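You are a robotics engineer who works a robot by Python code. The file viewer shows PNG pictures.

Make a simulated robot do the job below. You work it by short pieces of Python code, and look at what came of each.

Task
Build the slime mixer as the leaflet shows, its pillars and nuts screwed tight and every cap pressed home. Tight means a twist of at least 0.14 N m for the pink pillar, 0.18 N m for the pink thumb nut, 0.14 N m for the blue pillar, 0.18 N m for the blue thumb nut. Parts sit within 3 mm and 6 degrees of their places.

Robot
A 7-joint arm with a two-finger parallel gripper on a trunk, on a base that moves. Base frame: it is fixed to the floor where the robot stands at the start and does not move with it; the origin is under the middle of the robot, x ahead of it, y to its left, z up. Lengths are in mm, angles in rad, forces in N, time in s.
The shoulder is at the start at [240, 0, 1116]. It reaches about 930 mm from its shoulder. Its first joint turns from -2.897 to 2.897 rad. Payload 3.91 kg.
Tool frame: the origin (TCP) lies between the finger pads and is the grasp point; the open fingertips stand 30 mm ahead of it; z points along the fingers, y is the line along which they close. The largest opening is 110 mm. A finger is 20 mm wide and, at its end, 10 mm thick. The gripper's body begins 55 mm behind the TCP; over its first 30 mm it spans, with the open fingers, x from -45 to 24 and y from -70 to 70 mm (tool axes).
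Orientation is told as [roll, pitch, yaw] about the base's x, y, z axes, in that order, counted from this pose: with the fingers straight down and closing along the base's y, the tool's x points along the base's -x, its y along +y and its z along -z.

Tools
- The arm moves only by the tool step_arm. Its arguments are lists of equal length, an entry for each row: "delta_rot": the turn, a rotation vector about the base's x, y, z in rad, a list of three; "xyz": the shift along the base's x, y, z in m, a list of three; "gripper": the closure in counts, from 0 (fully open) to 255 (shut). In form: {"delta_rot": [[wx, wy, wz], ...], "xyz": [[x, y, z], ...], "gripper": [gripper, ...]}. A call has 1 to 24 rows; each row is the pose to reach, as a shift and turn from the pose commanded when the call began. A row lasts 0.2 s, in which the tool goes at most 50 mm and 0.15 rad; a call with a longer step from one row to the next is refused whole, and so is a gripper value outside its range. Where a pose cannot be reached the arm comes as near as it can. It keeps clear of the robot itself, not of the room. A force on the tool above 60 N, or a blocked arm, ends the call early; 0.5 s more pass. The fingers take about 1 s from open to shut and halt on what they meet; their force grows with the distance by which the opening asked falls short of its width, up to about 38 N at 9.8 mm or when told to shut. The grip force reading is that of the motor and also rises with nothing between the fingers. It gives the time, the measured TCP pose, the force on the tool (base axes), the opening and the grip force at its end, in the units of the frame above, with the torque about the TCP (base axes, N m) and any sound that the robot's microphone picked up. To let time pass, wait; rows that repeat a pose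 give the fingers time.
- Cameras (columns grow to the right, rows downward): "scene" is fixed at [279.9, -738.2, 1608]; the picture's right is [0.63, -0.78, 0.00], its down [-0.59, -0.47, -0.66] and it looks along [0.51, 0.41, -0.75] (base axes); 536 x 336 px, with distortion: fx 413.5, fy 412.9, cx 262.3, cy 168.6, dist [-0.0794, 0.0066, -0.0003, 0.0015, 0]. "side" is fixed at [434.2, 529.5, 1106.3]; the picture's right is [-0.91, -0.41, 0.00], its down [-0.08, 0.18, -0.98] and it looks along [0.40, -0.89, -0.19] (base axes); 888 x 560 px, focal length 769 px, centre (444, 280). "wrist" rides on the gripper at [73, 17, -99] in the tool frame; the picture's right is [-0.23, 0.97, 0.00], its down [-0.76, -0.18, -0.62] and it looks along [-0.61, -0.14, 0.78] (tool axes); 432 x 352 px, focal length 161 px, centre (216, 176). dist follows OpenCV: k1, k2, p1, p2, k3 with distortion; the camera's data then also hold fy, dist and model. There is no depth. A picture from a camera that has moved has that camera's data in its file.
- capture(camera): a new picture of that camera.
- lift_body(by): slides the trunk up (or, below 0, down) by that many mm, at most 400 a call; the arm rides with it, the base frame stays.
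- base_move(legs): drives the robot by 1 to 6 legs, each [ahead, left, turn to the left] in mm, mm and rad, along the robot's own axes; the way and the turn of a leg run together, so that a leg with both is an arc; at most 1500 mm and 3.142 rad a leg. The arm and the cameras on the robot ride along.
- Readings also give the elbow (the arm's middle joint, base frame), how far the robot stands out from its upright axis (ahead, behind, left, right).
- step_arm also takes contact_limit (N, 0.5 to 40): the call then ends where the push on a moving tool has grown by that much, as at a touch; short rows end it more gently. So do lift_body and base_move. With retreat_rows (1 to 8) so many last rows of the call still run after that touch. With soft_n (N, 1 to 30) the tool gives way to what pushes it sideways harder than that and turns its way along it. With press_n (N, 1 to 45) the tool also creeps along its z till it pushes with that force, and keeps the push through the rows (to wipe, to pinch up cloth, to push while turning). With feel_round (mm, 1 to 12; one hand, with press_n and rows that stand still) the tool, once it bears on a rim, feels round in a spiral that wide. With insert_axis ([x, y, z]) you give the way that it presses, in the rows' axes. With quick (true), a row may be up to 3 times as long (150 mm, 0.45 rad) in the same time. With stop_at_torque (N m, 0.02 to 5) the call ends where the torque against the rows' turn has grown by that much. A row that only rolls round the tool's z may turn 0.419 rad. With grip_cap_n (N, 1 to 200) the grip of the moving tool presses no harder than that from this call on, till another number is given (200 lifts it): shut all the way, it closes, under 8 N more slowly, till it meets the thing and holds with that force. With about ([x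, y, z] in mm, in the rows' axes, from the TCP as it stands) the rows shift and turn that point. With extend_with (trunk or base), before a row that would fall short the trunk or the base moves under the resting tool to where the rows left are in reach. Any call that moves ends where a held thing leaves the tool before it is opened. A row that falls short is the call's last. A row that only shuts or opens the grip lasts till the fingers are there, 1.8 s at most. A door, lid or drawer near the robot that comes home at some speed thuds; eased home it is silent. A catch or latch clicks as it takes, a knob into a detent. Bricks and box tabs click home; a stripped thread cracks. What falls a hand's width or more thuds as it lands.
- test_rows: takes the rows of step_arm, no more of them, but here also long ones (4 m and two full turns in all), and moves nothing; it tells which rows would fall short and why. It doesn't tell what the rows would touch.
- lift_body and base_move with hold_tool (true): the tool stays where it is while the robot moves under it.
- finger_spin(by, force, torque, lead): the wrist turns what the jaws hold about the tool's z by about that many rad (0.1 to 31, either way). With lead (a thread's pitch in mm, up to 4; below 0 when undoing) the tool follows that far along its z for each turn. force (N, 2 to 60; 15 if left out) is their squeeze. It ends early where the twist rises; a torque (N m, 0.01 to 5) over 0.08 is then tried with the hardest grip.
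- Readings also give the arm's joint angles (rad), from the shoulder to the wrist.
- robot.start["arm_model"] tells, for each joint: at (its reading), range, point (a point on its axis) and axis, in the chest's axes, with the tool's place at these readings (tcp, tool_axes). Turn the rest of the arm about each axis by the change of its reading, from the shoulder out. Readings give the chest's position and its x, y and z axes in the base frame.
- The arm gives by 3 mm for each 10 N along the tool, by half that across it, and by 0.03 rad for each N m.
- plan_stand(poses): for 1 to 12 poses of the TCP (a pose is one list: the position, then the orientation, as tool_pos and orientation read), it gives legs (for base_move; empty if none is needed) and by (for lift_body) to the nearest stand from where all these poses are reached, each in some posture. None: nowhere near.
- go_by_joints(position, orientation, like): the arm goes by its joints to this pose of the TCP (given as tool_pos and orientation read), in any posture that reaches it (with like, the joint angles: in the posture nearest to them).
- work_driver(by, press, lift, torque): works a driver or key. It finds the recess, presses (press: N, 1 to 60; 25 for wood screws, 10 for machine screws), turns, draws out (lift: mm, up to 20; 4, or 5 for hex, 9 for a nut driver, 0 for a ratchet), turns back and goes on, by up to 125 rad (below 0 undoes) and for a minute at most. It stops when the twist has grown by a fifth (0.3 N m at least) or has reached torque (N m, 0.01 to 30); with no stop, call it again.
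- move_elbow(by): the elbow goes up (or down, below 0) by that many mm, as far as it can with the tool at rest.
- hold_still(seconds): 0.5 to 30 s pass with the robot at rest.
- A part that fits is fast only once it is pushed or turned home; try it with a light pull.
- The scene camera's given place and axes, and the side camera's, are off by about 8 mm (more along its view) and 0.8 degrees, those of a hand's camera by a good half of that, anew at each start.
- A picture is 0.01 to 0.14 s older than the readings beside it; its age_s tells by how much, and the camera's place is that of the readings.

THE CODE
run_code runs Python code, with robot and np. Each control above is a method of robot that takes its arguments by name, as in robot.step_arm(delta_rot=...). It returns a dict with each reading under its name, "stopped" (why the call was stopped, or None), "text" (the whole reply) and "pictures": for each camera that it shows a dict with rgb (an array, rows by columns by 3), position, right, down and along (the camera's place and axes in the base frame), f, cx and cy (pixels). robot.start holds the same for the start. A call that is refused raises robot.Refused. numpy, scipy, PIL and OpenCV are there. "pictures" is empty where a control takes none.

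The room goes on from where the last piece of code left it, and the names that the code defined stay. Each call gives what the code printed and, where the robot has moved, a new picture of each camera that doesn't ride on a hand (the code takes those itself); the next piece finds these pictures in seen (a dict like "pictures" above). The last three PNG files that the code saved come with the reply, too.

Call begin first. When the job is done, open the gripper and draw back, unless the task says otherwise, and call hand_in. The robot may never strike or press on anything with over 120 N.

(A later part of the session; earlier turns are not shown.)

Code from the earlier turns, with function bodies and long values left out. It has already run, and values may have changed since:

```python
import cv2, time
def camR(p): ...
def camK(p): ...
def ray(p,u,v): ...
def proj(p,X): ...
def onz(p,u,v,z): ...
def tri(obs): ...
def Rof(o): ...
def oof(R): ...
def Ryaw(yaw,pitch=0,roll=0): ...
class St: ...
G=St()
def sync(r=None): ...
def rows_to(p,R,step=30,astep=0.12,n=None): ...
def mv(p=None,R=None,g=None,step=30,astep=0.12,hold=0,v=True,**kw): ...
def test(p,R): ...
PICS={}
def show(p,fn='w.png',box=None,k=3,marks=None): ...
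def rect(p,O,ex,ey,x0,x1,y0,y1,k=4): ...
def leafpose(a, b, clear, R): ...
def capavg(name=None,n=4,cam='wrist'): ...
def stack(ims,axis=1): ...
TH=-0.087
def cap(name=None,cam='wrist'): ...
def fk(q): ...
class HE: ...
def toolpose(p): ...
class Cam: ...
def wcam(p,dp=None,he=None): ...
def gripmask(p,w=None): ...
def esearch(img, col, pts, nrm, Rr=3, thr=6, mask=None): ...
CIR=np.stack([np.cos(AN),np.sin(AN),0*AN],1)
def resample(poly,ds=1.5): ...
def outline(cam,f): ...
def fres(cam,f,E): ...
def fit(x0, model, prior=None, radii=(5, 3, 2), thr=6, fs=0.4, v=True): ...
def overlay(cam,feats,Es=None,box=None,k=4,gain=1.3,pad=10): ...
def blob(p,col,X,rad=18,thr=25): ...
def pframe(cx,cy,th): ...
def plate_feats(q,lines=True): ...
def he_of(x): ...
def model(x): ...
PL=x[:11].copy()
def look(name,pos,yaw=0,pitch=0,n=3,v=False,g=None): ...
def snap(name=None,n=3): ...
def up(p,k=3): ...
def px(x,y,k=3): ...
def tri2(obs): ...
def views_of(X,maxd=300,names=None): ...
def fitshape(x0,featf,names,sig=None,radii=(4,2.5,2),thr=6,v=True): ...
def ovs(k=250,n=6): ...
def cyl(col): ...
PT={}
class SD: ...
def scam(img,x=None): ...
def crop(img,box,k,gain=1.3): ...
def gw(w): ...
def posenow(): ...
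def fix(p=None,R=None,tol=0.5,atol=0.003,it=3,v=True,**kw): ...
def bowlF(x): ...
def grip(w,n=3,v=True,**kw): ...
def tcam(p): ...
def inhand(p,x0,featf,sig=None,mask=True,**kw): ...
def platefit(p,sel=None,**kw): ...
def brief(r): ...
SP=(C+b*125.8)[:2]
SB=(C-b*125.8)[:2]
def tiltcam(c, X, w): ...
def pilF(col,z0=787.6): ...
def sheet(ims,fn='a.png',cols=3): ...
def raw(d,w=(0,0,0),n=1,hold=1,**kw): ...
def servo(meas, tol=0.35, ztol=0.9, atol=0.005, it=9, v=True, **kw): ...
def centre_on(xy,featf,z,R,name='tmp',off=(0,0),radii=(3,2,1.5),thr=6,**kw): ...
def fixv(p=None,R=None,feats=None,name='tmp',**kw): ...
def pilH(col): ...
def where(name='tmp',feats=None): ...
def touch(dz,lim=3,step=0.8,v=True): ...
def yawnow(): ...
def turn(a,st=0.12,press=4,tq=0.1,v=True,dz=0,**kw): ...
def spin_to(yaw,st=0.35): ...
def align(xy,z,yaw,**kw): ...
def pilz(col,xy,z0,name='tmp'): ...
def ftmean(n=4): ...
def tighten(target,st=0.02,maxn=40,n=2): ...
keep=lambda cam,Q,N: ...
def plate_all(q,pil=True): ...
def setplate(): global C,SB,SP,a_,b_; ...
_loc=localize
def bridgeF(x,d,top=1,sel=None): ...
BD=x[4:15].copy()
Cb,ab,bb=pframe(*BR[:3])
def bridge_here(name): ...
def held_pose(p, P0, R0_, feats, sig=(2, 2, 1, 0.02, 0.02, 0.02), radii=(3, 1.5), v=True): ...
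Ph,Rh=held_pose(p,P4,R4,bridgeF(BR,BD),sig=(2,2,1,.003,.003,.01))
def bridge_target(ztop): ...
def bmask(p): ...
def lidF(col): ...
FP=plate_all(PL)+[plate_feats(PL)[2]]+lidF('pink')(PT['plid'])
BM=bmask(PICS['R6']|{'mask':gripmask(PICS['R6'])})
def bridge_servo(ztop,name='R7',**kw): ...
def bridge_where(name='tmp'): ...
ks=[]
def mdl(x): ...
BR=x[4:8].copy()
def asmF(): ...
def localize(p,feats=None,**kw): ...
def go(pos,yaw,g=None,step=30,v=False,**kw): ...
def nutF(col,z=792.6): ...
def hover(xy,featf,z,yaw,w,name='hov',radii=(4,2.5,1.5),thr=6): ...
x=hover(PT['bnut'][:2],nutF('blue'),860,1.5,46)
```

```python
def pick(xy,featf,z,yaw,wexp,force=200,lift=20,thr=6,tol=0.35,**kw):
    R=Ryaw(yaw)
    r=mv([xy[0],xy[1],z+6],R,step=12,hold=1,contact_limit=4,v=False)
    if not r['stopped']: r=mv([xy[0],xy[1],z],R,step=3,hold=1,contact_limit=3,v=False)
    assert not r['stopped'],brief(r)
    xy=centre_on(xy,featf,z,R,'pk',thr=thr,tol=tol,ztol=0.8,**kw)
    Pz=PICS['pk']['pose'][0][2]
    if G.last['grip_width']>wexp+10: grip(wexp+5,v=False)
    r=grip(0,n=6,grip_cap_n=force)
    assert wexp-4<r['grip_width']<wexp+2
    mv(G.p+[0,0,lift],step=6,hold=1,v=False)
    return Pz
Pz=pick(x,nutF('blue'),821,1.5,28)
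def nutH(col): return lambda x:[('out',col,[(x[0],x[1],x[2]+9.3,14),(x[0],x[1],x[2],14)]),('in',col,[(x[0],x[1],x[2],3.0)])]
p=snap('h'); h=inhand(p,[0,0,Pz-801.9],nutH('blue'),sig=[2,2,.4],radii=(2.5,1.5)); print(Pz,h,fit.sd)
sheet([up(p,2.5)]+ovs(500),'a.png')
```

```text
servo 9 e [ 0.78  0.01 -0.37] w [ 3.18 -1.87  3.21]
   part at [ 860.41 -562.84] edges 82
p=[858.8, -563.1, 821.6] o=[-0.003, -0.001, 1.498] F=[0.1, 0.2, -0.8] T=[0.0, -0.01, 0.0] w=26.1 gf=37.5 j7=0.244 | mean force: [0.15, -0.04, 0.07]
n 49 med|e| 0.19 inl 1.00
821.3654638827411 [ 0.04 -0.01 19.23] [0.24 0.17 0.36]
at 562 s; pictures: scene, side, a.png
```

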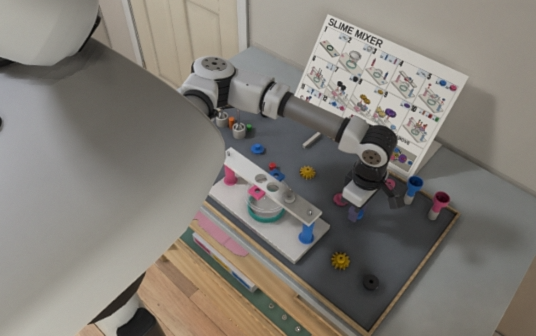

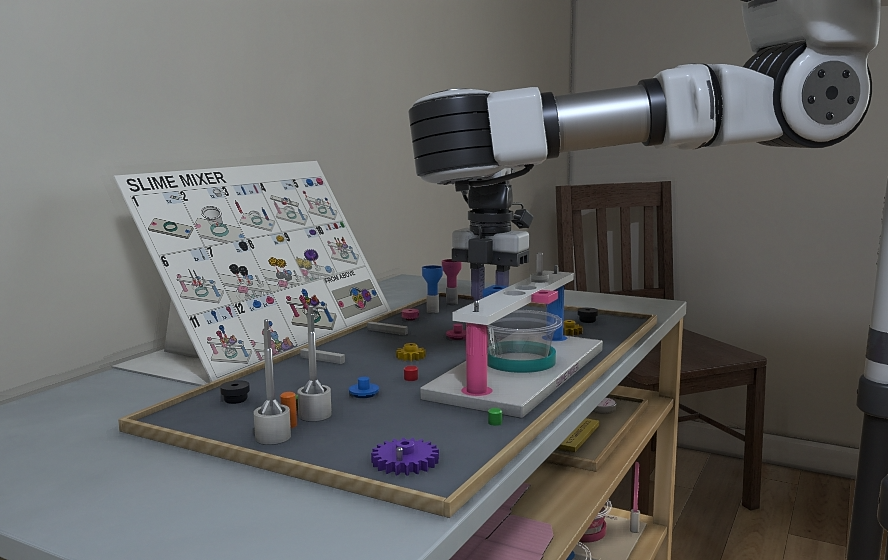

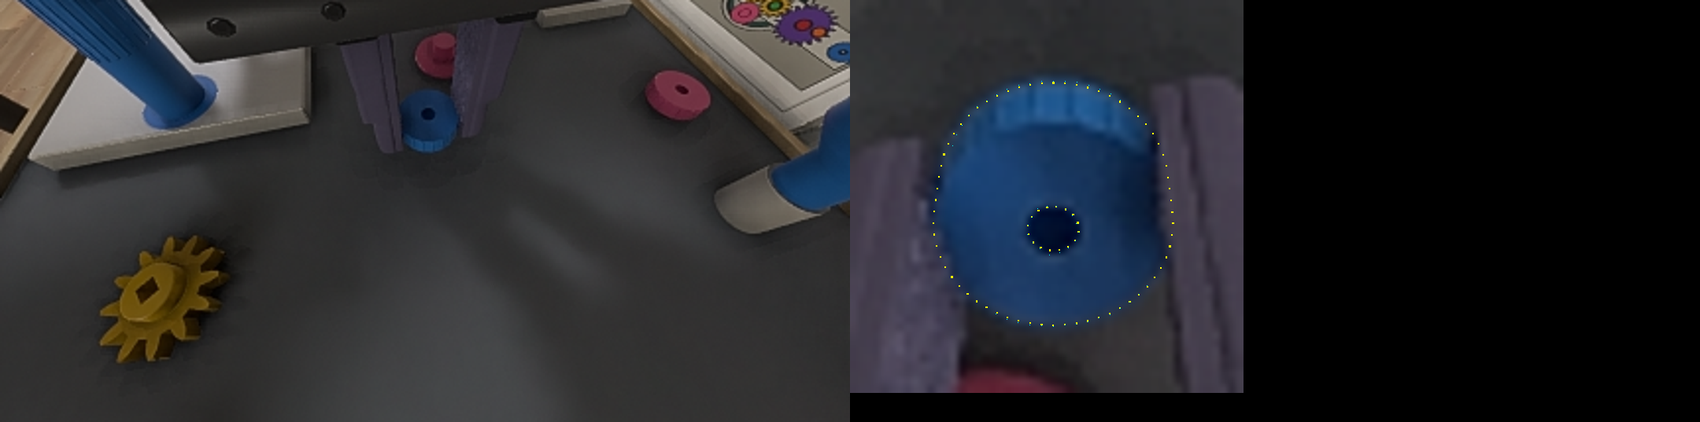

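```python
G.held=None
def heldmask(p):
    m=p['mask'].copy()
    if G.held is not None:
        c=tcam(p); X=np.vstack([np.array(k[:3])+CIR*(k[3]+1.5) for k in G.held])
        cv2.fillConvexPoly(m,cv2.convexHull(np.round(c.proj(X)).astype(np.int32)),1)
    return m
def localize(p,feats=None,**kw):
    m=p['mask']; p['mask']=heldmask(p); out=_loc(p,feats or asmF(),**kw); p['mask']=m; return out
def showloc(name='tmp',k=3):
    p=PICS[name]; return overlay(wcam(p),fit.m[0][2],fit.Es[0],box=(70,0,370,215),k=k,gain=1.1)
G.held=[(0,0,19,14),(0,0,29,14)]
mv([G.p[0],G.p[1],975],step=20,v=False)
go([*SB,975],4.2)
mv([*SB,945],step=10,hold=1,v=False)
fixv(tol=0.3); print(fit.sd)
sheet([showloc(),crop(capavg(None,2,'side')['rgb'],(520,220,600,300),8)])
```

```text
servo 9 e [ 0.01 -0.82 -0.3 ] w [ 3.68 -1.32 -0.77]
[0.12 0.1  0.16 0.   0.   0.  ]
at 575 s; pictures: scene, side, a.png
```

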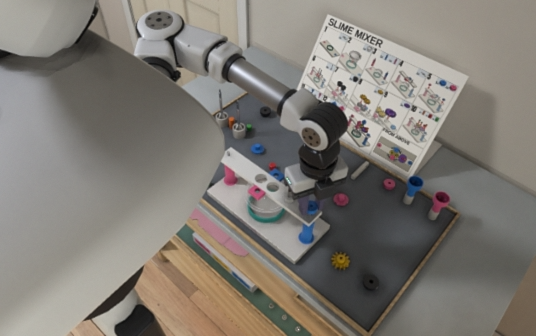

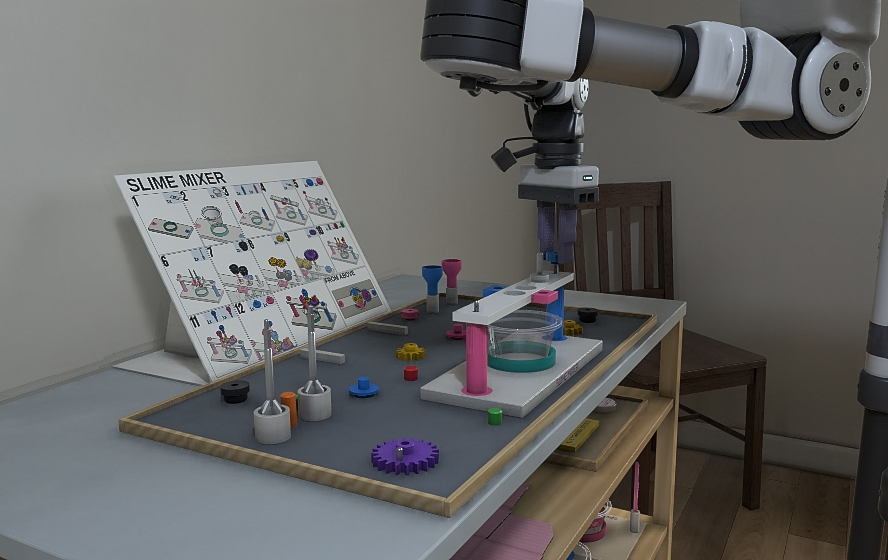

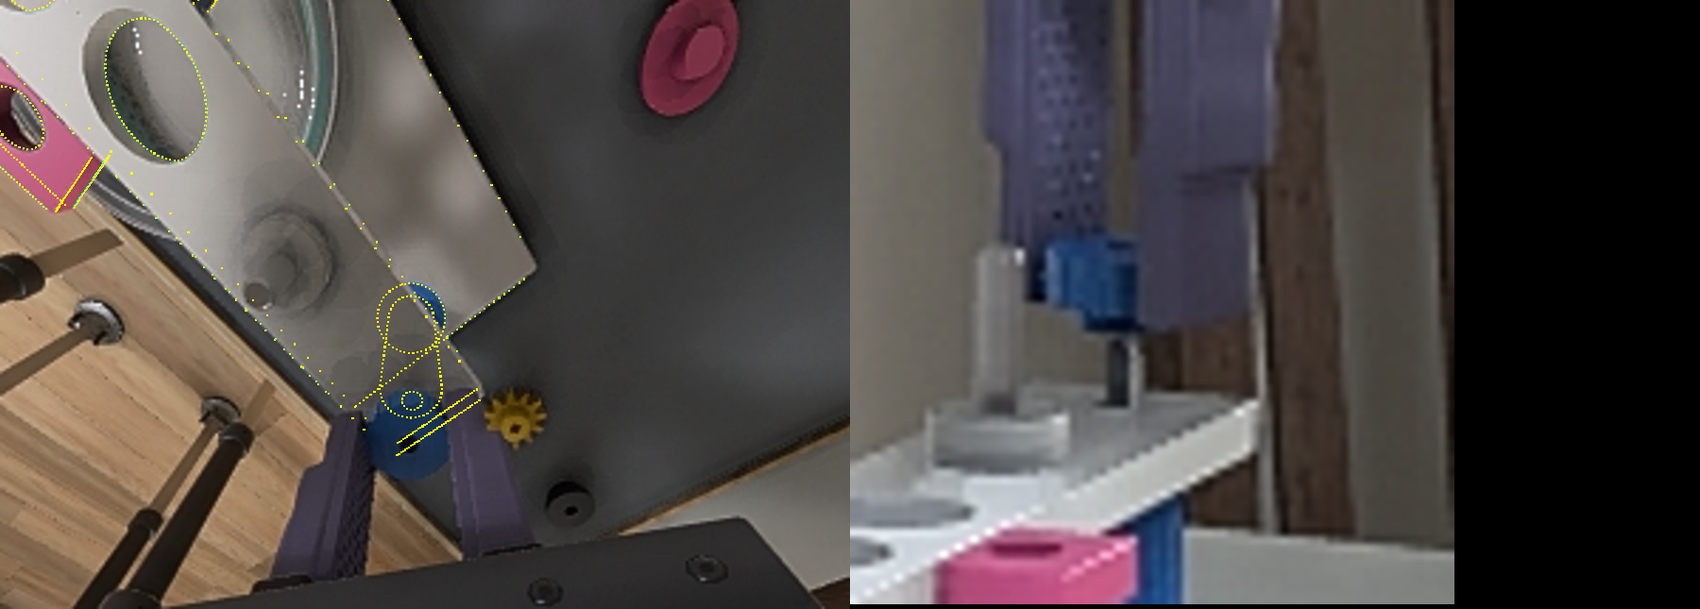

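```python
def servo(meas,tol=0.35,ztol=0.9,atol=0.007,it=12,v=True,**kw):
    for i in range(it+1):
        e,w=meas()
        wbad=np.abs(w[:2]).max()>atol or abs(w[2])>1.5*atol
        ok=np.linalg.norm(e[:2])<tol*(1+0.08*i) and abs(e[2])<ztol and not wbad
        if ok or i==it: break
        g=0.85 if np.linalg.norm(e)>2 else (0.55 if i<3 else 0.35)
        p0,R0_=G.p.copy(),G.R.copy()
        r=raw(e*g,w*0.5 if wbad else w*0,**kw); G.p,G.R=p0,R0_
        if r['stopped']: print('servo stopped',brief(r)); sync(r); break
    if v: print('   servo',i,'e',e,'w',w*1000)
    return e,w
fixv([*SB,944],tol=0.3)
r=touch(14); P,Rt=where(); print(P[:2]-SB,'nut bottom above bridge',P[2]-33.6-BR[3])
```

```text
servo 8 e [-0.4   0.26  0.09] w [3.11 0.02 0.39]
p=[737.9, -503.8, 935.4] o=[-0.002, -0.001, -2.084] F=[-1.4, 1.8, -0.3] T=[0.09, 0.04, 0.03] w=26.1 gf=37.9 j7=-2.662 | stopped in row 15: the force on the tool changed by as much as was asked
[0.2  0.46] nut bottom above bridge 4.940527264165667
at 583 s; pictures: scene, side
```

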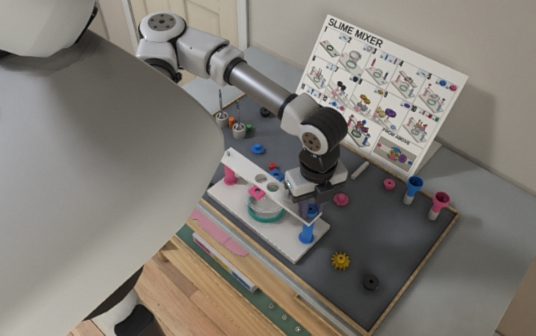

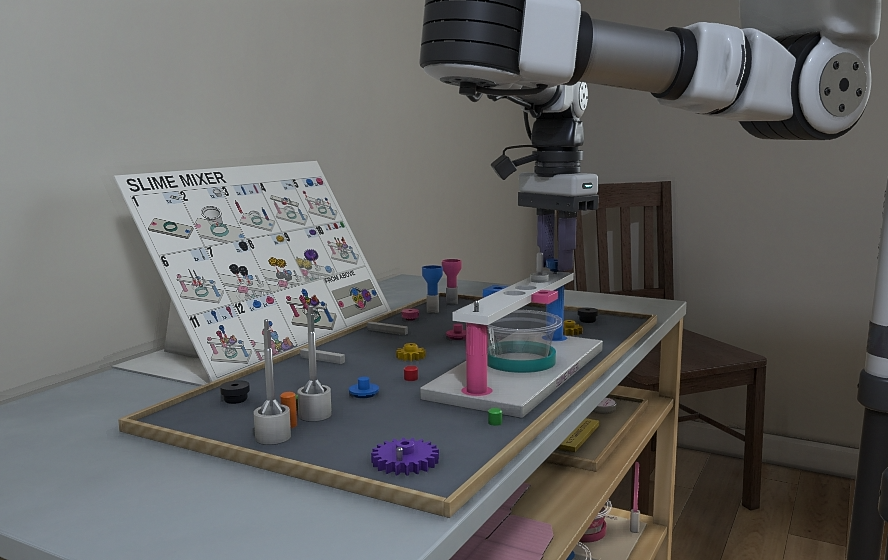

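```python
for i in range(2):
    r=turn(1.8,press=3); P,Rt=where(); print('   ',P[:2]-SB,'gap',P[2]-33.6-BR[3],'yaw',yawnow())
    if r['stopped']: break
r=raw([0,0,1.5],n=3,hold=3); print(brief(r))
r=raw([0,0,1.0],n=3,hold=3); print(brief(r)); P,Rt=where(); print('   ',P[:2]-SB,'gap',P[2]-33.6-BR[3])
```

```text
p=[737.7, -503.7, 935.1] o=[-0.004, 0.001, 2.403] F=[-0.6, 4.1, 2.6] T=[0.15, 0.02, 0.04] w=25.9 gf=38.2 j7=-0.869
    [ 0.12 -0.14] gap 4.849177154898484 yaw 2.403
p=[738.3, -503.4, 934.1] o=[0.002, -0.004, 0.604] F=[-1.2, 3.5, 3.2] T=[-0.02, -0.05, 0.02] w=25.9 gf=38.2 j7=0.927
    [-0.42 -0.24] gap 4.889832981338941 yaw 0.604
p=[738.2, -503.5, 934.1] o=[0.003, -0.008, 0.604] F=[-0.5, 5.4, -3.4] T=[-0.07, -0.16, 0.0] w=25.9 gf=37.7 j7=0.925 | mean force: [-0.47, 4.7, -2.71]
p=[738.3, -503.4, 934.2] o=[0.002, -0.003, 0.594] F=[-1.1, 3.5, -5.2] T=[0.03, -0.11, 0.0] w=25.9 gf=38.0 j7=0.937 | mean force: [-0.71, 4.28, -5.1]
    [-0.39 -0.12] gap 4.665255084678279
at 593 s; pictures: scene, side
```

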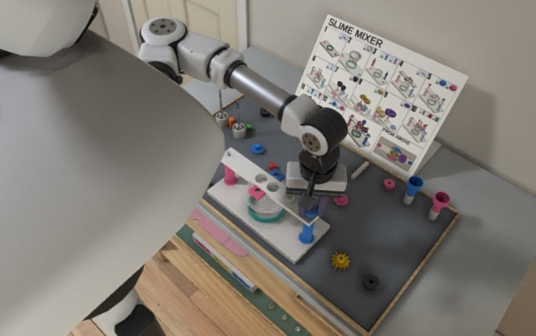

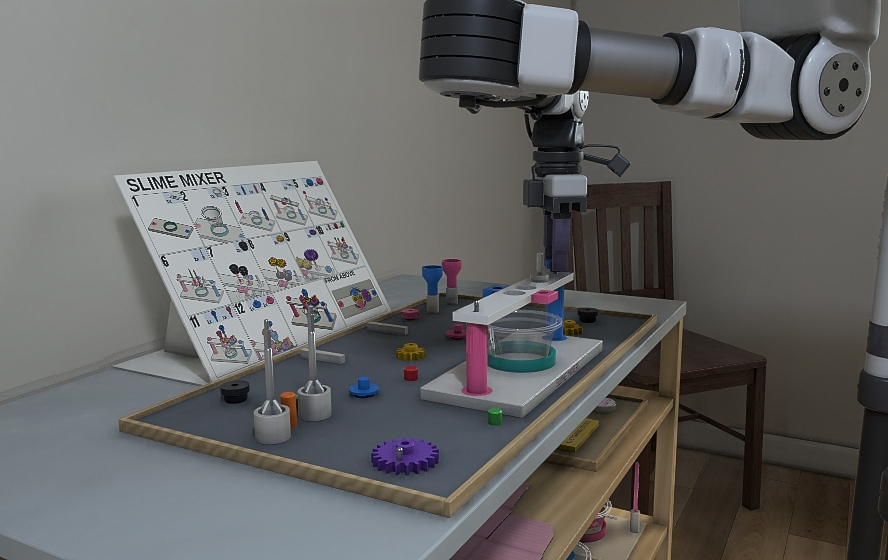

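```python
raw([0,0,-1.5],n=2)
grip(41,v=False)
def rundown(xy,z,yaw=3.2):
    G.g=gw(41)
    for i in range(3):
        align(xy,z,yaw,tol=0.4)
        r=robot.finger_spin(by=31 if i==0 else 12,force=10,torque=0.08,lead=1.0); G.last=r; sync(r); print(brief(r))
        z=z-r['fingers rolled']/2/np.pi
        if 'stopped' in r['text']: break
    return z
z=rundown(SB,934.3); print(z)
def nutz(col,xy,z0,name='tmp'):
    p=snap(name,2); localize(p,v=False); c=wcam(p)
    x=fit([z0],lambda x:[(c,p['mask'],nutF(col,x[0]+5.1)(xy))],radii=(3,2),v=False); return x[0]-BR[3]
print('gap',nutz('blue',SB,BR[3])); sheet(ovs(400)+[crop(capavg(None,2,'side')['rgb'],(520,230,600,300),8)])
```

```text
servo 9 e [-0.18 -0.27 -0.51] w [ 0.1  -4.15 -2.97]
p=[737.5, -504.0, 931.9] o=[0.011, 0.015, -0.986] F=[0.0, 0.2, -0.3] T=[-0.03, 0.02, -0.01] w=43.4 gf=0.0 j7=2.517 | mean force: [0.11, 0.14, 0.3] | fingers rolled: 19.897 | strokes: 7
   servo 8 e [-0.25  0.26 -0.24] w [0.39 5.41 2.81]
p=[737.9, -504.7, 932.4] o=[-0.001, 0.002, 2.234] F=[-0.1, 0.3, 0.4] T=[0.02, -0.03, -0.02] w=41.4 gf=0.0 j7=-0.691 | mean force: [-0.1, 0.21, -0.15] | fingers rolled: 1.518 | strokes: 3 | stopped: the twist at the wrist rose to the torque asked for
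930.891696893687
gap 0.7494734810376258
at 686 s; pictures: scene, side, a.png
```

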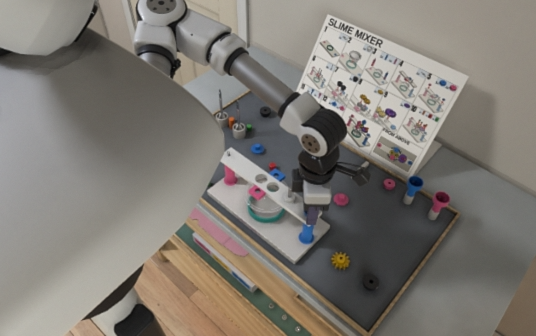

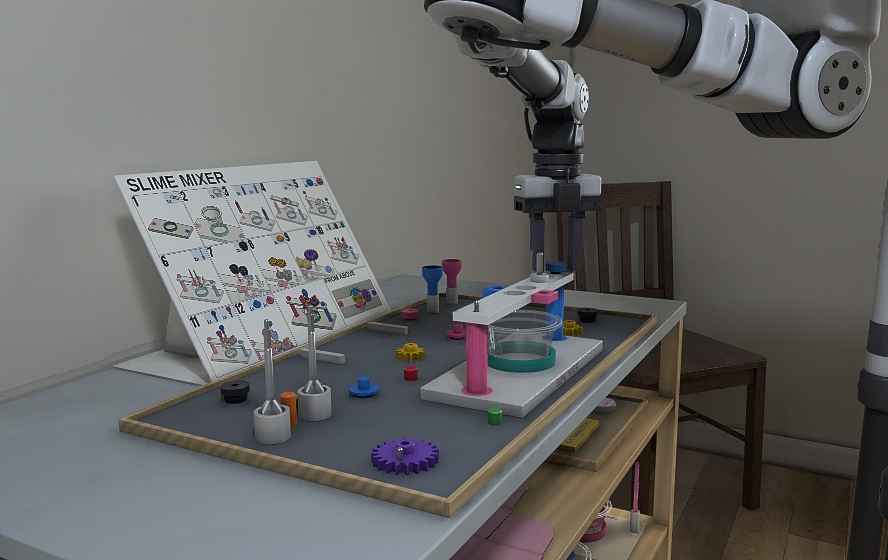

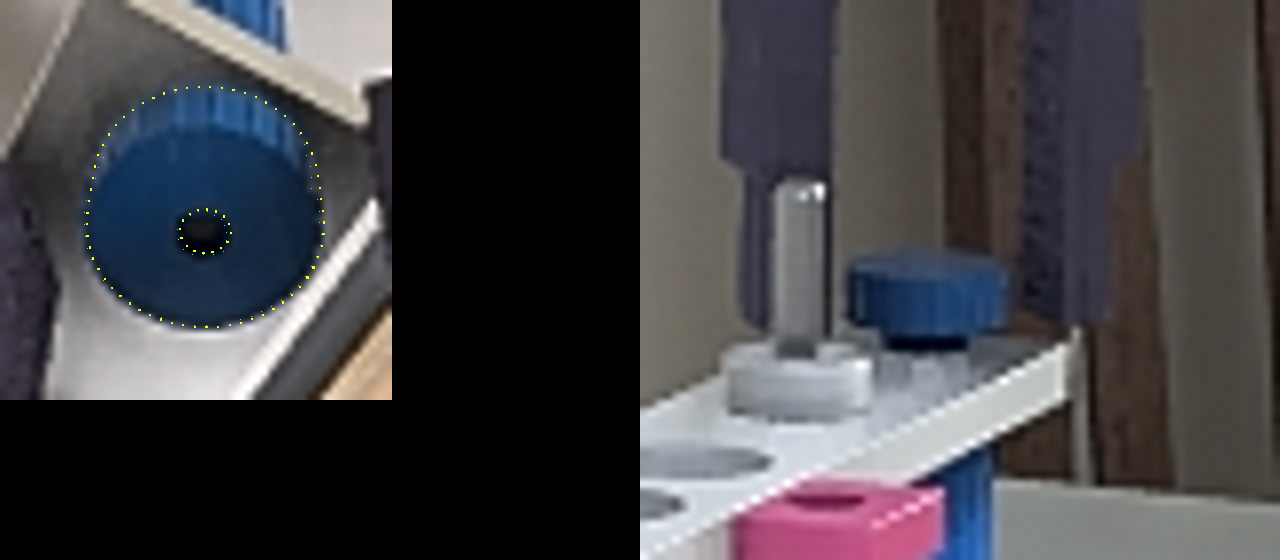

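```python
G.g=gw(41)
align(SB,930.3,2.3,tol=0.3)
grip(0,n=5,grip_cap_n=200); print(ftmean())
tighten(0.26,maxn=24,n=3); print(ftmean(8))
```

```text
servo 3 e [-0.36 -0.08 -0.39] w [0.36 1.57 0.9 ]
p=[737.2, -503.8, 931.0] o=[-0.001, 0.003, 2.301] F=[-0.7, 1.1, 0.6] T=[0.0, 0.02, -0.02] w=25.9 gf=38.4 j7=-0.757 | mean force: [-0.94, 0.89, 0.31]
(array([-1.36,  1.61,  0.01]), array([0.  , 0.02, 0.02]))
  turned 0.020 yaw 2.285 F [-0.16  0.11 -0.1 ] T [0.03, 0.013, 0.05] 
  turned 0.040 yaw 2.259 F [-0.74 -0.05 -2.88] T [-0.01, 0.01, 0.03] 
  turned 0.060 yaw 2.241 F [-0.31 -0.31  0.05] T [0.027, -0.023, 0.053] 
  turned 0.080 yaw 2.224 F [0.27 0.65 0.14] T [0.017, -0.003, 0.06] 
  turned 0.100 yaw 2.203 F [2.05 2.35 0.04] T [-0.057, 0.05, -0.02] 
  turned 0.120 yaw 2.181 F [ 0.18  0.28 -0.15] T [0.01, 0.0, -0.01] 
  turned 0.140 yaw 2.162 F [1.78 2.11 0.02] T [0.007, -0.003, 0.05] 
  turned 0.160 yaw 2.145 F [2.15 2.45 0.11] T [-0.057, -0.023, 0.05] 
  turned 0.180 yaw 2.122 F [ 1.93  2.82 -0.  ] T [-0.05, 0.007, 0.083] 
  turned 0.200 yaw 2.107 F [ 0.06  0.89 -0.1 ] T [-0.07, -0.007, 0.037] 
  turned 0.220 yaw 2.081 F [-0.28  0.39 -0.04] T [-0.027, -0.023, 0.05] 
  turned 0.240 yaw 2.065 F [-0.65  0.21  0.06] T [-0.007, 0.013, 0.037] 
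  turned 0.260 yaw 2.044 F [1.47 2.21 2.8 ] T [-0.037, 0.003, 0.027] 
  turned 0.280 yaw 2.020 F [ 2.14  2.04 -0.07] T [-0.03, 0.057, 0.063] 
  turned 0.300 yaw 2.002 F [1.3  4.12 0.29] T [-0.053, 0.167, 0.067] 
  turned 0.320 yaw 1.985 F [2.5  2.75 2.59] T [-0.13, 0.203, 0.06] 
  turned 0.340 yaw 1.962 F [2.27 2.14 2.57] T [-0.003, 0.047, 0.087] 
  turned 0.360 yaw 1.940 F [0.18 0.37 2.73] T [-0.003, 0.067, 0.063] 
  turned 0.380 yaw 1.924 F [ 0.26 -0.11 -0.01] T [-0.02, 0.017, 0.057] 
  turned 0.400 yaw 1.903 F [2.11 1.91 0.08] T [0.0, 0.0, 0.07] 
  turned 0.420 yaw 1.879 F [2.71 1.94 0.29] T [-0.01, 0.063, 0.107] 
  turned 0.440 yaw 1.863 F [2.83 2.13 0.14] T [-0.02, 0.11, 0.073] 
  turned 0.460 yaw 1.841 F [0.88 3.39 0.05] T [0.01, 0.047, 0.067] 
  turned 0.480 yaw 1.824 F [2.32 2.46 2.88] T [-0.003, 0.047, 0.06] 
(array([2.19, 2.67, 2.78]), array([0.01, 0.03, 0.04]))
at 746 s; pictures: scene, side
```

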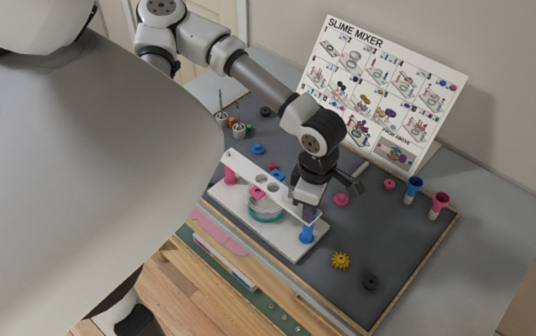

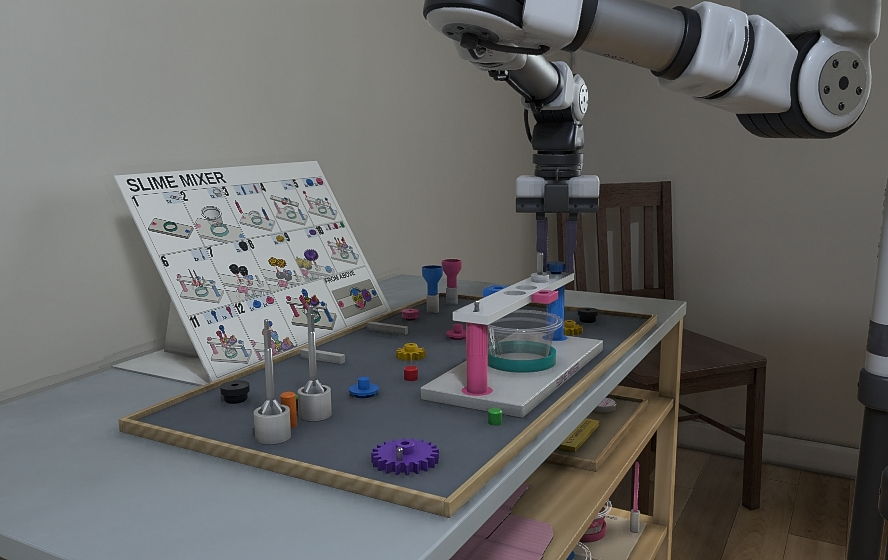

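```python
def seat(maxa=2.6,st=0.06,lim=0.13):
    tot=0
    while tot<maxa and G.last['joint angles'][6]<2.4:
        y0=yawnow(); r=turn(0.48,st=st,press=None,tq=0.1,v=False,dz=-0.075); tot+=y0-yawnow(); F,T=ftmean(3)
        print('  turned %.2f'%tot,'F',F,'T',np.round(T,3).tolist(),'stop' if r['stopped'] else '', 'sound' in r['text'])
        if T[2]>lim: return True
    return False
print(seat())
```

```text
top False
  turned 0.94 F [-0.11  0.2  -0.01] T [0.02, 0.023, -0.05] stop False
  turned 0.95 F [0.14 0.07 0.08] T [0.0, -0.013, -0.037] stop False
  turned 0.96 F [-0.15 -0.1   0.23] T [0.027, -0.023, -0.027] stop False
  turned 0.98 F [ 0.02 -0.29  0.17] T [0.013, 0.003, -0.043] stop False
  turned 1.00 F [-0.03  0.02  0.07] T [0.01, -0.027, -0.047] stop False
  turned 1.01 F [-0.07 -0.16  0.07] T [0.023, 0.01, -0.05] stop False
  turned 1.02 F [ 0.04 -0.01 -0.04] T [-0.01, 0.003, -0.03] stop False
  turned 1.04 F [ 0.15 -0.07 -0.11] T [-0.007, 0.003, -0.047] stop False
  turned 1.06 F [-0.02 -0.18  0.21] T [-0.007, 0.0, -0.063] stop False
  turned 1.07 F [0.02 0.07 0.05] T [0.02, -0.02, -0.047] stop False
  turned 1.08 F [ 0.19  0.07 -0.19] T [0.003, 0.003, -0.05] stop False
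  turned 1.10 F [-0.04 -0.18 -0.04] T [0.037, 0.013, -0.047] stop False
  turned 1.11 F [-0.02  0.    0.16] T [0.017, 0.007, -0.037] stop False
  turned 1.12 F [ 0.19 -0.1   0.13] T [0.007, -0.023, -0.043] stop False
  turned 1.13 F [0.05 0.12 0.27] T [0.017, 0.02, -0.05] stop False
  turned 1.14 F [-0.08 -0.05 -0.01] T [0.007, -0.03, -0.06] stop False
  turned 1.16 F [0.21 0.1  0.2 ] T [-0.01, 0.0, -0.047] stop False
  turned 1.17 F [-0.03 -0.03  0.02] T [-0.01, -0.007, -0.05] stop False
  turned 1.19 F [0.28 0.25 0.2 ] T [0.03, 0.007, -0.05] stop False
  turned 1.20 F [ 0.16 -0.15 -0.15] T [-0.02, -0.013, -0.053] stop False
  turned 1.21 F [0.05 0.01 0.01] T [0.0, 0.01, -0.06] stop False
  turned 1.23 F [-0.2  -0.16 -0.02] T [0.023, 0.02, -0.043] stop False
  turned 1.24 F [0.01 0.08 0.05] T [0.01, -0.023, -0.05] stop False
  turned 1.25 F [-0.15 -0.04 -0.08] T [-0.02, 0.0, -0.05] stop False
  turned 1.27 F [ 0.19 -0.16  0.05] T [0.02, 0.02, -0.06] stop False
  turned 1.28 F [ 0.2   0.04 -0.07] T [0.023, -0.02, -0.08] stop False
  turned 1.30 F [ 0.34 -0.16  0.12] T [0.033, -0.007, -0.047] stop False
  turned 1.31 F [ 0.09 -0.48  0.08] T [0.003, 0.0, -0.053] stop False
  turned 1.32 F [ 0.32 -0.06  0.18] T [0.053, 0.003, -0.043] stop False
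  turned 1.34 F [-0.04 -0.05 -0.21] T [0.027, 0.02, -0.057] stop False
  turned 1.35 F [ 0.15 -0.31 -0.08] T [0.097, 0.127, -0.033] stop False
  turned 1.37 F [0.18 0.07 0.06] T [0.027, 0.02, -0.043] stop False
  turned 1.38 F [ 0.2  -0.2   0.06] T [0.04, 0.077, -0.067] stop False
  turned 1.39 F [ 0.31 -0.29  0.07] T [0.023, 0.093, -0.047] stop False
  turned 1.40 F [-0.13 -0.1   0.25] T [0.01, 0.063, -0.04] stop False
  turned 1.42 F [ 0.22  0.03 -0.16] T [-0.04, 0.047, -0.037] stop False
  turned 1.43 F [-0.04 -0.24  0.13] T [0.007, 0.013, -0.043] stop False
  turned 1.45 F [0.34 0.05 0.14] T [0.05, 0.04, -0.043] stop False
  turned 1.46 F [ 0.08  0.11 -0.08] T [-0.01, 0.023, -0.047] stop False
  turned 1.47 F [-0.02 -0.01 -0.02] T [-0.01, 0.033, -0.077] stop False
  turned 1.48 F [ 0.12 -0.27  0.17] T [-0.027, 0.013, -0.033] stop False
  turned 1.50 F [0.2  0.01 0.08] T [-0.027, 0.05, -0.057] stop False
  turned 1.51 F [ 0.11  0.13 -0.19] T [-0.027, 0.053, -0.05] stop False
  turned 1.52 F [ 0.05 -0.11  0.01] T [-0.033, 0.033, -0.023] stop False
  turned 1.53 F [ 0.16 -0.17 -0.18] T [-0.043, 0.033, -0.033] stop False
  turned 1.55 F [0.12 0.07 0.06] T [-0.023, 0.017, -0.017] stop False
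  turned 1.56 F [0.25 0.09 0.01] T [-0.043, 0.033, -0.043] stop False
  turned 1.57 F [-0.23  0.21  0.13] T [-0.04, 0.037, -0.02] stop False
  turned 1.59 F [0.1  0.09 0.1 ] T [0.013, 0.013, -0.05] stop False
  turned 1.60 F [0.02 0.09 0.02] T [-0.003, -0.007, -0.03] stop False
  turned 1.61 F [-0.01 -0.05 -0.04] T [-0.007, 0.017, -0.037] stop False
  turned 1.62 F [0.18 0.01 0.25] T [-0.007, 0.007, -0.037] stop False
  turned 1.64 F [0.02 0.02 0.17] T [-0.013, -0.003, -0.05] stop False
  turned 1.65 F [ 0.04  0.13 -0.02] T [0.05, 0.05, 0.003] stop False
  turned 1.66 F [ 0.01 -0.13  0.1 ] T [-0.023, 0.027, -0.033] stop False
  turned 1.68 F [ 0.13 -0.03 -0.03] T [0.003, 0.027, -0.057] stop False
  turned 1.69 F [-0.01 -0.14  0.21] T [-0.017, 0.023, -0.027] stop False
  turned 1.70 F [ 0.14  0.   -0.02] T [-0.073, 0.03, -0.03] stop False
  turned 1.72 F [0.09 0.21 0.03] T [-0.053, 0.043, -0.05] stop False
  turned 1.73 F [0.09 0.14 0.11] T [-0.02, 0.037, -0.037] stop False
  turned 1.74 F [0.03 0.12 0.2 ] T [-0.043, 0.067, -0.05] stop False
  turned 1.75 F [ 0.   -0.15 -0.23] T [-0.03, 0.05, -0.043] stop False
  turned 1.77 F [ 0.22 -0.    0.1 ] T [0.017, 0.013, 0.007] stop False
  turned 1.78 F [-0.12 -0.13  0.21] T [-0.033, 0.08, -0.04] stop False
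  turned 1.80 F [ 0.23  0.24 -0.02] T [-0.07, 0.013, -0.083] stop False
  turned 1.81 F [ 0.08  0.14 -0.13] T [-0.033, 0.073, -0.047] stop False
  turned 1.83 F [0.15 0.15 0.14] T [-0.023, 0.03, -0.037] stop False
  turned 1.85 F [0.31 0.35 0.15] T [-0.037, 0.04, -0.08] stop False
  turned 1.86 F [0.14 0.07 0.03] T [0.013, 0.037, -0.043] stop False
  turned 1.88 F [ 0.28 -0.15  0.17] T [-0.007, 0.063, -0.057] stop False
  turned 1.89 F [0.18 0.12 0.09] T [-0.007, 0.037, -0.057] stop False
  turned 1.92 F [ 0.25 -0.16  0.07] T [0.007, 0.033, -0.087] stop False
  turned 1.93 F [-0.09  0.03  0.23] T [-0.067, -0.017, -0.04] stop False
  turned 1.95 F [-0.12 -0.2   0.18] T [-0.02, -0.007, -0.063] stop False
  turned 1.96 F [ 0.21 -0.09  0.18] T [-0.023, 0.03, -0.053] stop False
  turned 1.97 F [0.04 0.14 0.19] T [-0.017, 0.01, -0.06] stop False
  turned 1.99 F [ 0.4  -0.01  0.27] T [-0.043, 0.023, -0.053] stop False
  turned 2.01 F [0.25 0.27 0.03] T [-0.007, 0.037, -0.067] stop False
  turned 2.03 F [ 0.41 -0.15  0.12] T [-0.04, -0.007, -0.05] stop False
  turned 2.05 F [0.13 0.08 0.1 ] T [-0.07, 0.02, -0.06] stop False
  turned 2.07 F [-0.05 -0.09  0.12] T [-0.023, -0.017, -0.02] stop False
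  turned 2.09 F [ 0.34 -0.    0.21] T [-0.01, 0.043, -0.037] stop False
  turned 2.10 F [ 0.13 -0.1  -0.05] T [-0.027, 0.037, -0.053] stop False
  turned 2.11 F [0.4  0.11 0.  ] T [-0.04, 0.03, -0.01] stop False
  turned 2.13 F [ 0.03 -0.14 -0.02] T [-0.027, 0.033, -0.073] stop False
  turned 2.15 F [0.24 0.06 0.3 ] T [-0.01, 0.03, -0.073] stop False
  turned 2.17 F [0.32 0.23 0.01] T [-0.04, 0.04, -0.06] stop False
  turned 2.18 F [-0.04  0.24  0.02] T [0.003, 0.05, -0.057] stop False
  turned 2.20 F [0.18 0.17 0.24] T [-0.05, 0.003, -0.067] stop False
  turned 2.21 F [-0.04 -0.11  0.01] T [0.027, 0.043, -0.043] stop False
  turned 2.23 F [ 0.28  0.39 -0.19] T [-0.023, 0.013, -0.03] stop False
  turned 2.24 F [-0.    0.18  0.23] T [-0.023, 0.04, -0.047] stop False
  turned 2.27 F [0.39 0.3  0.13] T [0.013, 0.023, -0.093] stop False
  turned 2.29 F [ 0.26 -0.01 -0.09] T [-0.03, 0.027, -0.063] stop False
  turned 2.31 F [0.39 0.1  0.16] T [0.013, 0.04, -0.063] stop False
  turned 2.32 F [0.14 0.14 0.26] T [0.03, 0.033, -0.07] stop False
  turned 2.34 F [-0.09  0.07  0.09] T [0.01, 0.043, -0.093] stop False
  turned 2.35 F [0.09 0.07 0.02] T [-0.007, 0.013, -0.063] stop False
  turned 2.38 F [ 0.12 -0.06 -0.02] T [0.0, 0.03, -0.077] stop False
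  turned 2.39 F [ 0.16 -0.01 -0.  ] T [-0.073, 0.01, -0.053] stop False
  turned 2.41 F [ 0.22 -0.18  0.07] T [0.0, 0.04, -0.063] stop False
  turned 2.42 F [ 0.12 -0.05  0.3 ] T [-0.057, 0.067, -0.037] stop False
  turned 2.45 F [0.04 0.04 0.23] T [-0.007, 0.02, -0.043] stop False
  turned 2.46 F [ 0.11 -0.22  0.2 ] T [0.023, 0.03, -0.06] stop False
  turned 2.47 F [-0.03  0.2   0.12] T [-0.083, 0.027, -0.043] stop False
  turned 2.49 F [0.42 0.11 0.13] T [-0.003, 0.037, -0.033] stop False
  turned 2.50 F [-0.03 -0.09  0.29] T [-0.033, 0.003, -0.047] stop False
  turned 2.52 F [ 0.59 -0.5   0.16] T [-0.013, 0.027, -0.043] stop False
  turned 2.54 F [ 0.13 -0.28  0.18] T [0.03, 0.033, -0.1] stop False
  turned 2.56 F [ 0.29 -0.19  0.24] T [0.017, 0.02, -0.07] stop False
  turned 2.58 F [ 0.01 -0.11  0.05] T [-0.023, -0.043, -0.037] stop False
  turned 2.60 F [-0.16  0.27  0.07] T [-0.023, 0.03, -0.063] stop False
  turned 2.61 F [0.08 0.05 0.02] T [-0.06, 0.03, -0.073] stop False
False
at 1144 s; pictures: scene, side
```

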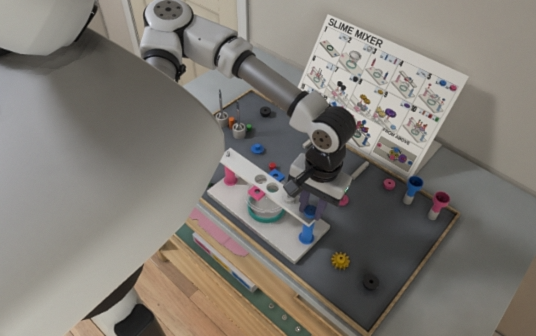

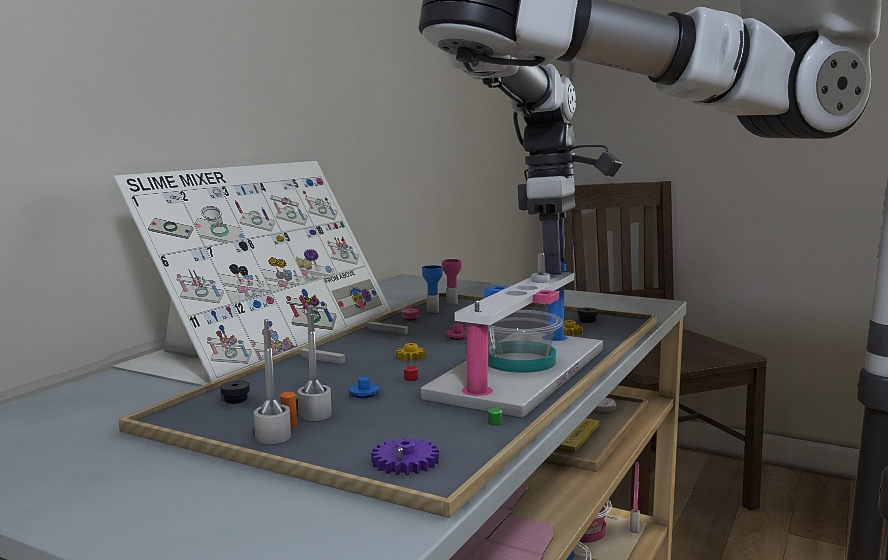

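```python
print(brief(G.last)); print(ftmean(3))
sdA=capavg(None,3,'side')
grip(42); 
mv(G.p+[0,0,60],step=12,v=False)
sdB=capavg(None,3,'side')
G.held=None
def remeasure(views=((0,0,3.14),(0,40,1.57),(30,0,0)),z=1000,extra=None):
    global BR
    ks=[]
    for i,(dx,dy,yaw) in enumerate(views):
        go([PL[0]+dx,PL[1]+dy,z],yaw+TH,g=0); grip(110,n=1,v=False); snap('U%d'%i); ks.append('U%d'%i)
    n=len(ks)
    def mdl(x):
        F=plate_all(x[:4])+bridgeF(x[4:8],BD); return [(wcam(PICS[k],x[8+6*i:14+6*i]),PICS[k]['mask'],F) for i,k in enumerate(ks)]
    x=fit(np.r_[PL[:4],BR,np.zeros(6*n)],mdl,lambda x:np.r_[(x[8:].reshape(-1,6)/[.5,.5,.5,.001,.001,.001]).ravel(),(x[3]-802.4)/.2],radii=(5,3,1.5))
    print('plate',x[:4],x[2],'moved',x[:4]-PL[:4],(x[2]-PL[2])*1e3,'bridge-plate',x[4:8]-x[:4],(x[6]-x[2])*1e3); print(x[8:].reshape(-1,6)*[1,1,1,1e3,1e3,1e3])
    return x
x=remeasure()
sheet([overlay(c,F,E,box=(0,0,432,215),k=2,gain=1) for (c,m,F),E in zip(fit.m,fit.Es)],cols=2)
sheet([crop(q['rgb'],(410,240,620,425),4) for q in (sdA,sdB)],'b.png')
```

```text
p=[740.0, -504.0, 930.7] o=[0.042, 0.074, 0.112] F=[0.4, -0.8, -0.4] T=[-0.01, 0.04, -0.07] w=25.0 gf=38.3 j7=1.478 | mean force: [-0.31, 0.12, -0.15]
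(array([0.24, 0.11, 0.  ]), array([ 0.04,  0.01, -0.02]))
p=[740.0, -504.0, 930.8] o=[0.04, 0.074, 0.112] F=[-0.3, 0.0, 1.1] T=[0.0, -0.01, -0.04] w=42.4 gf=0.1 j7=1.478 | mean force: [-0.19, 0.16, 0.1]
n 1700 med|e| 0.15 inl 0.97
plate [ 745.99 -379.93   -0.07  802.34] -0.0743190586291215 moved [-1.2  -0.88  0.   -0.06] 1.0652133185209967 bridge-plate [-0.13  0.09  0.01 93.29] 5.941205592187818
[[-0.02 -0.08  0.25 -0.36  0.17 -0.1 ]
 [ 0.25 -0.02  0.55 -0.3   0.08 -0.11]
 [-0.23  0.11 -0.44 -0.43  0.04  0.24]]
at 1161 s; pictures: scene, side, a.png, b.png
```

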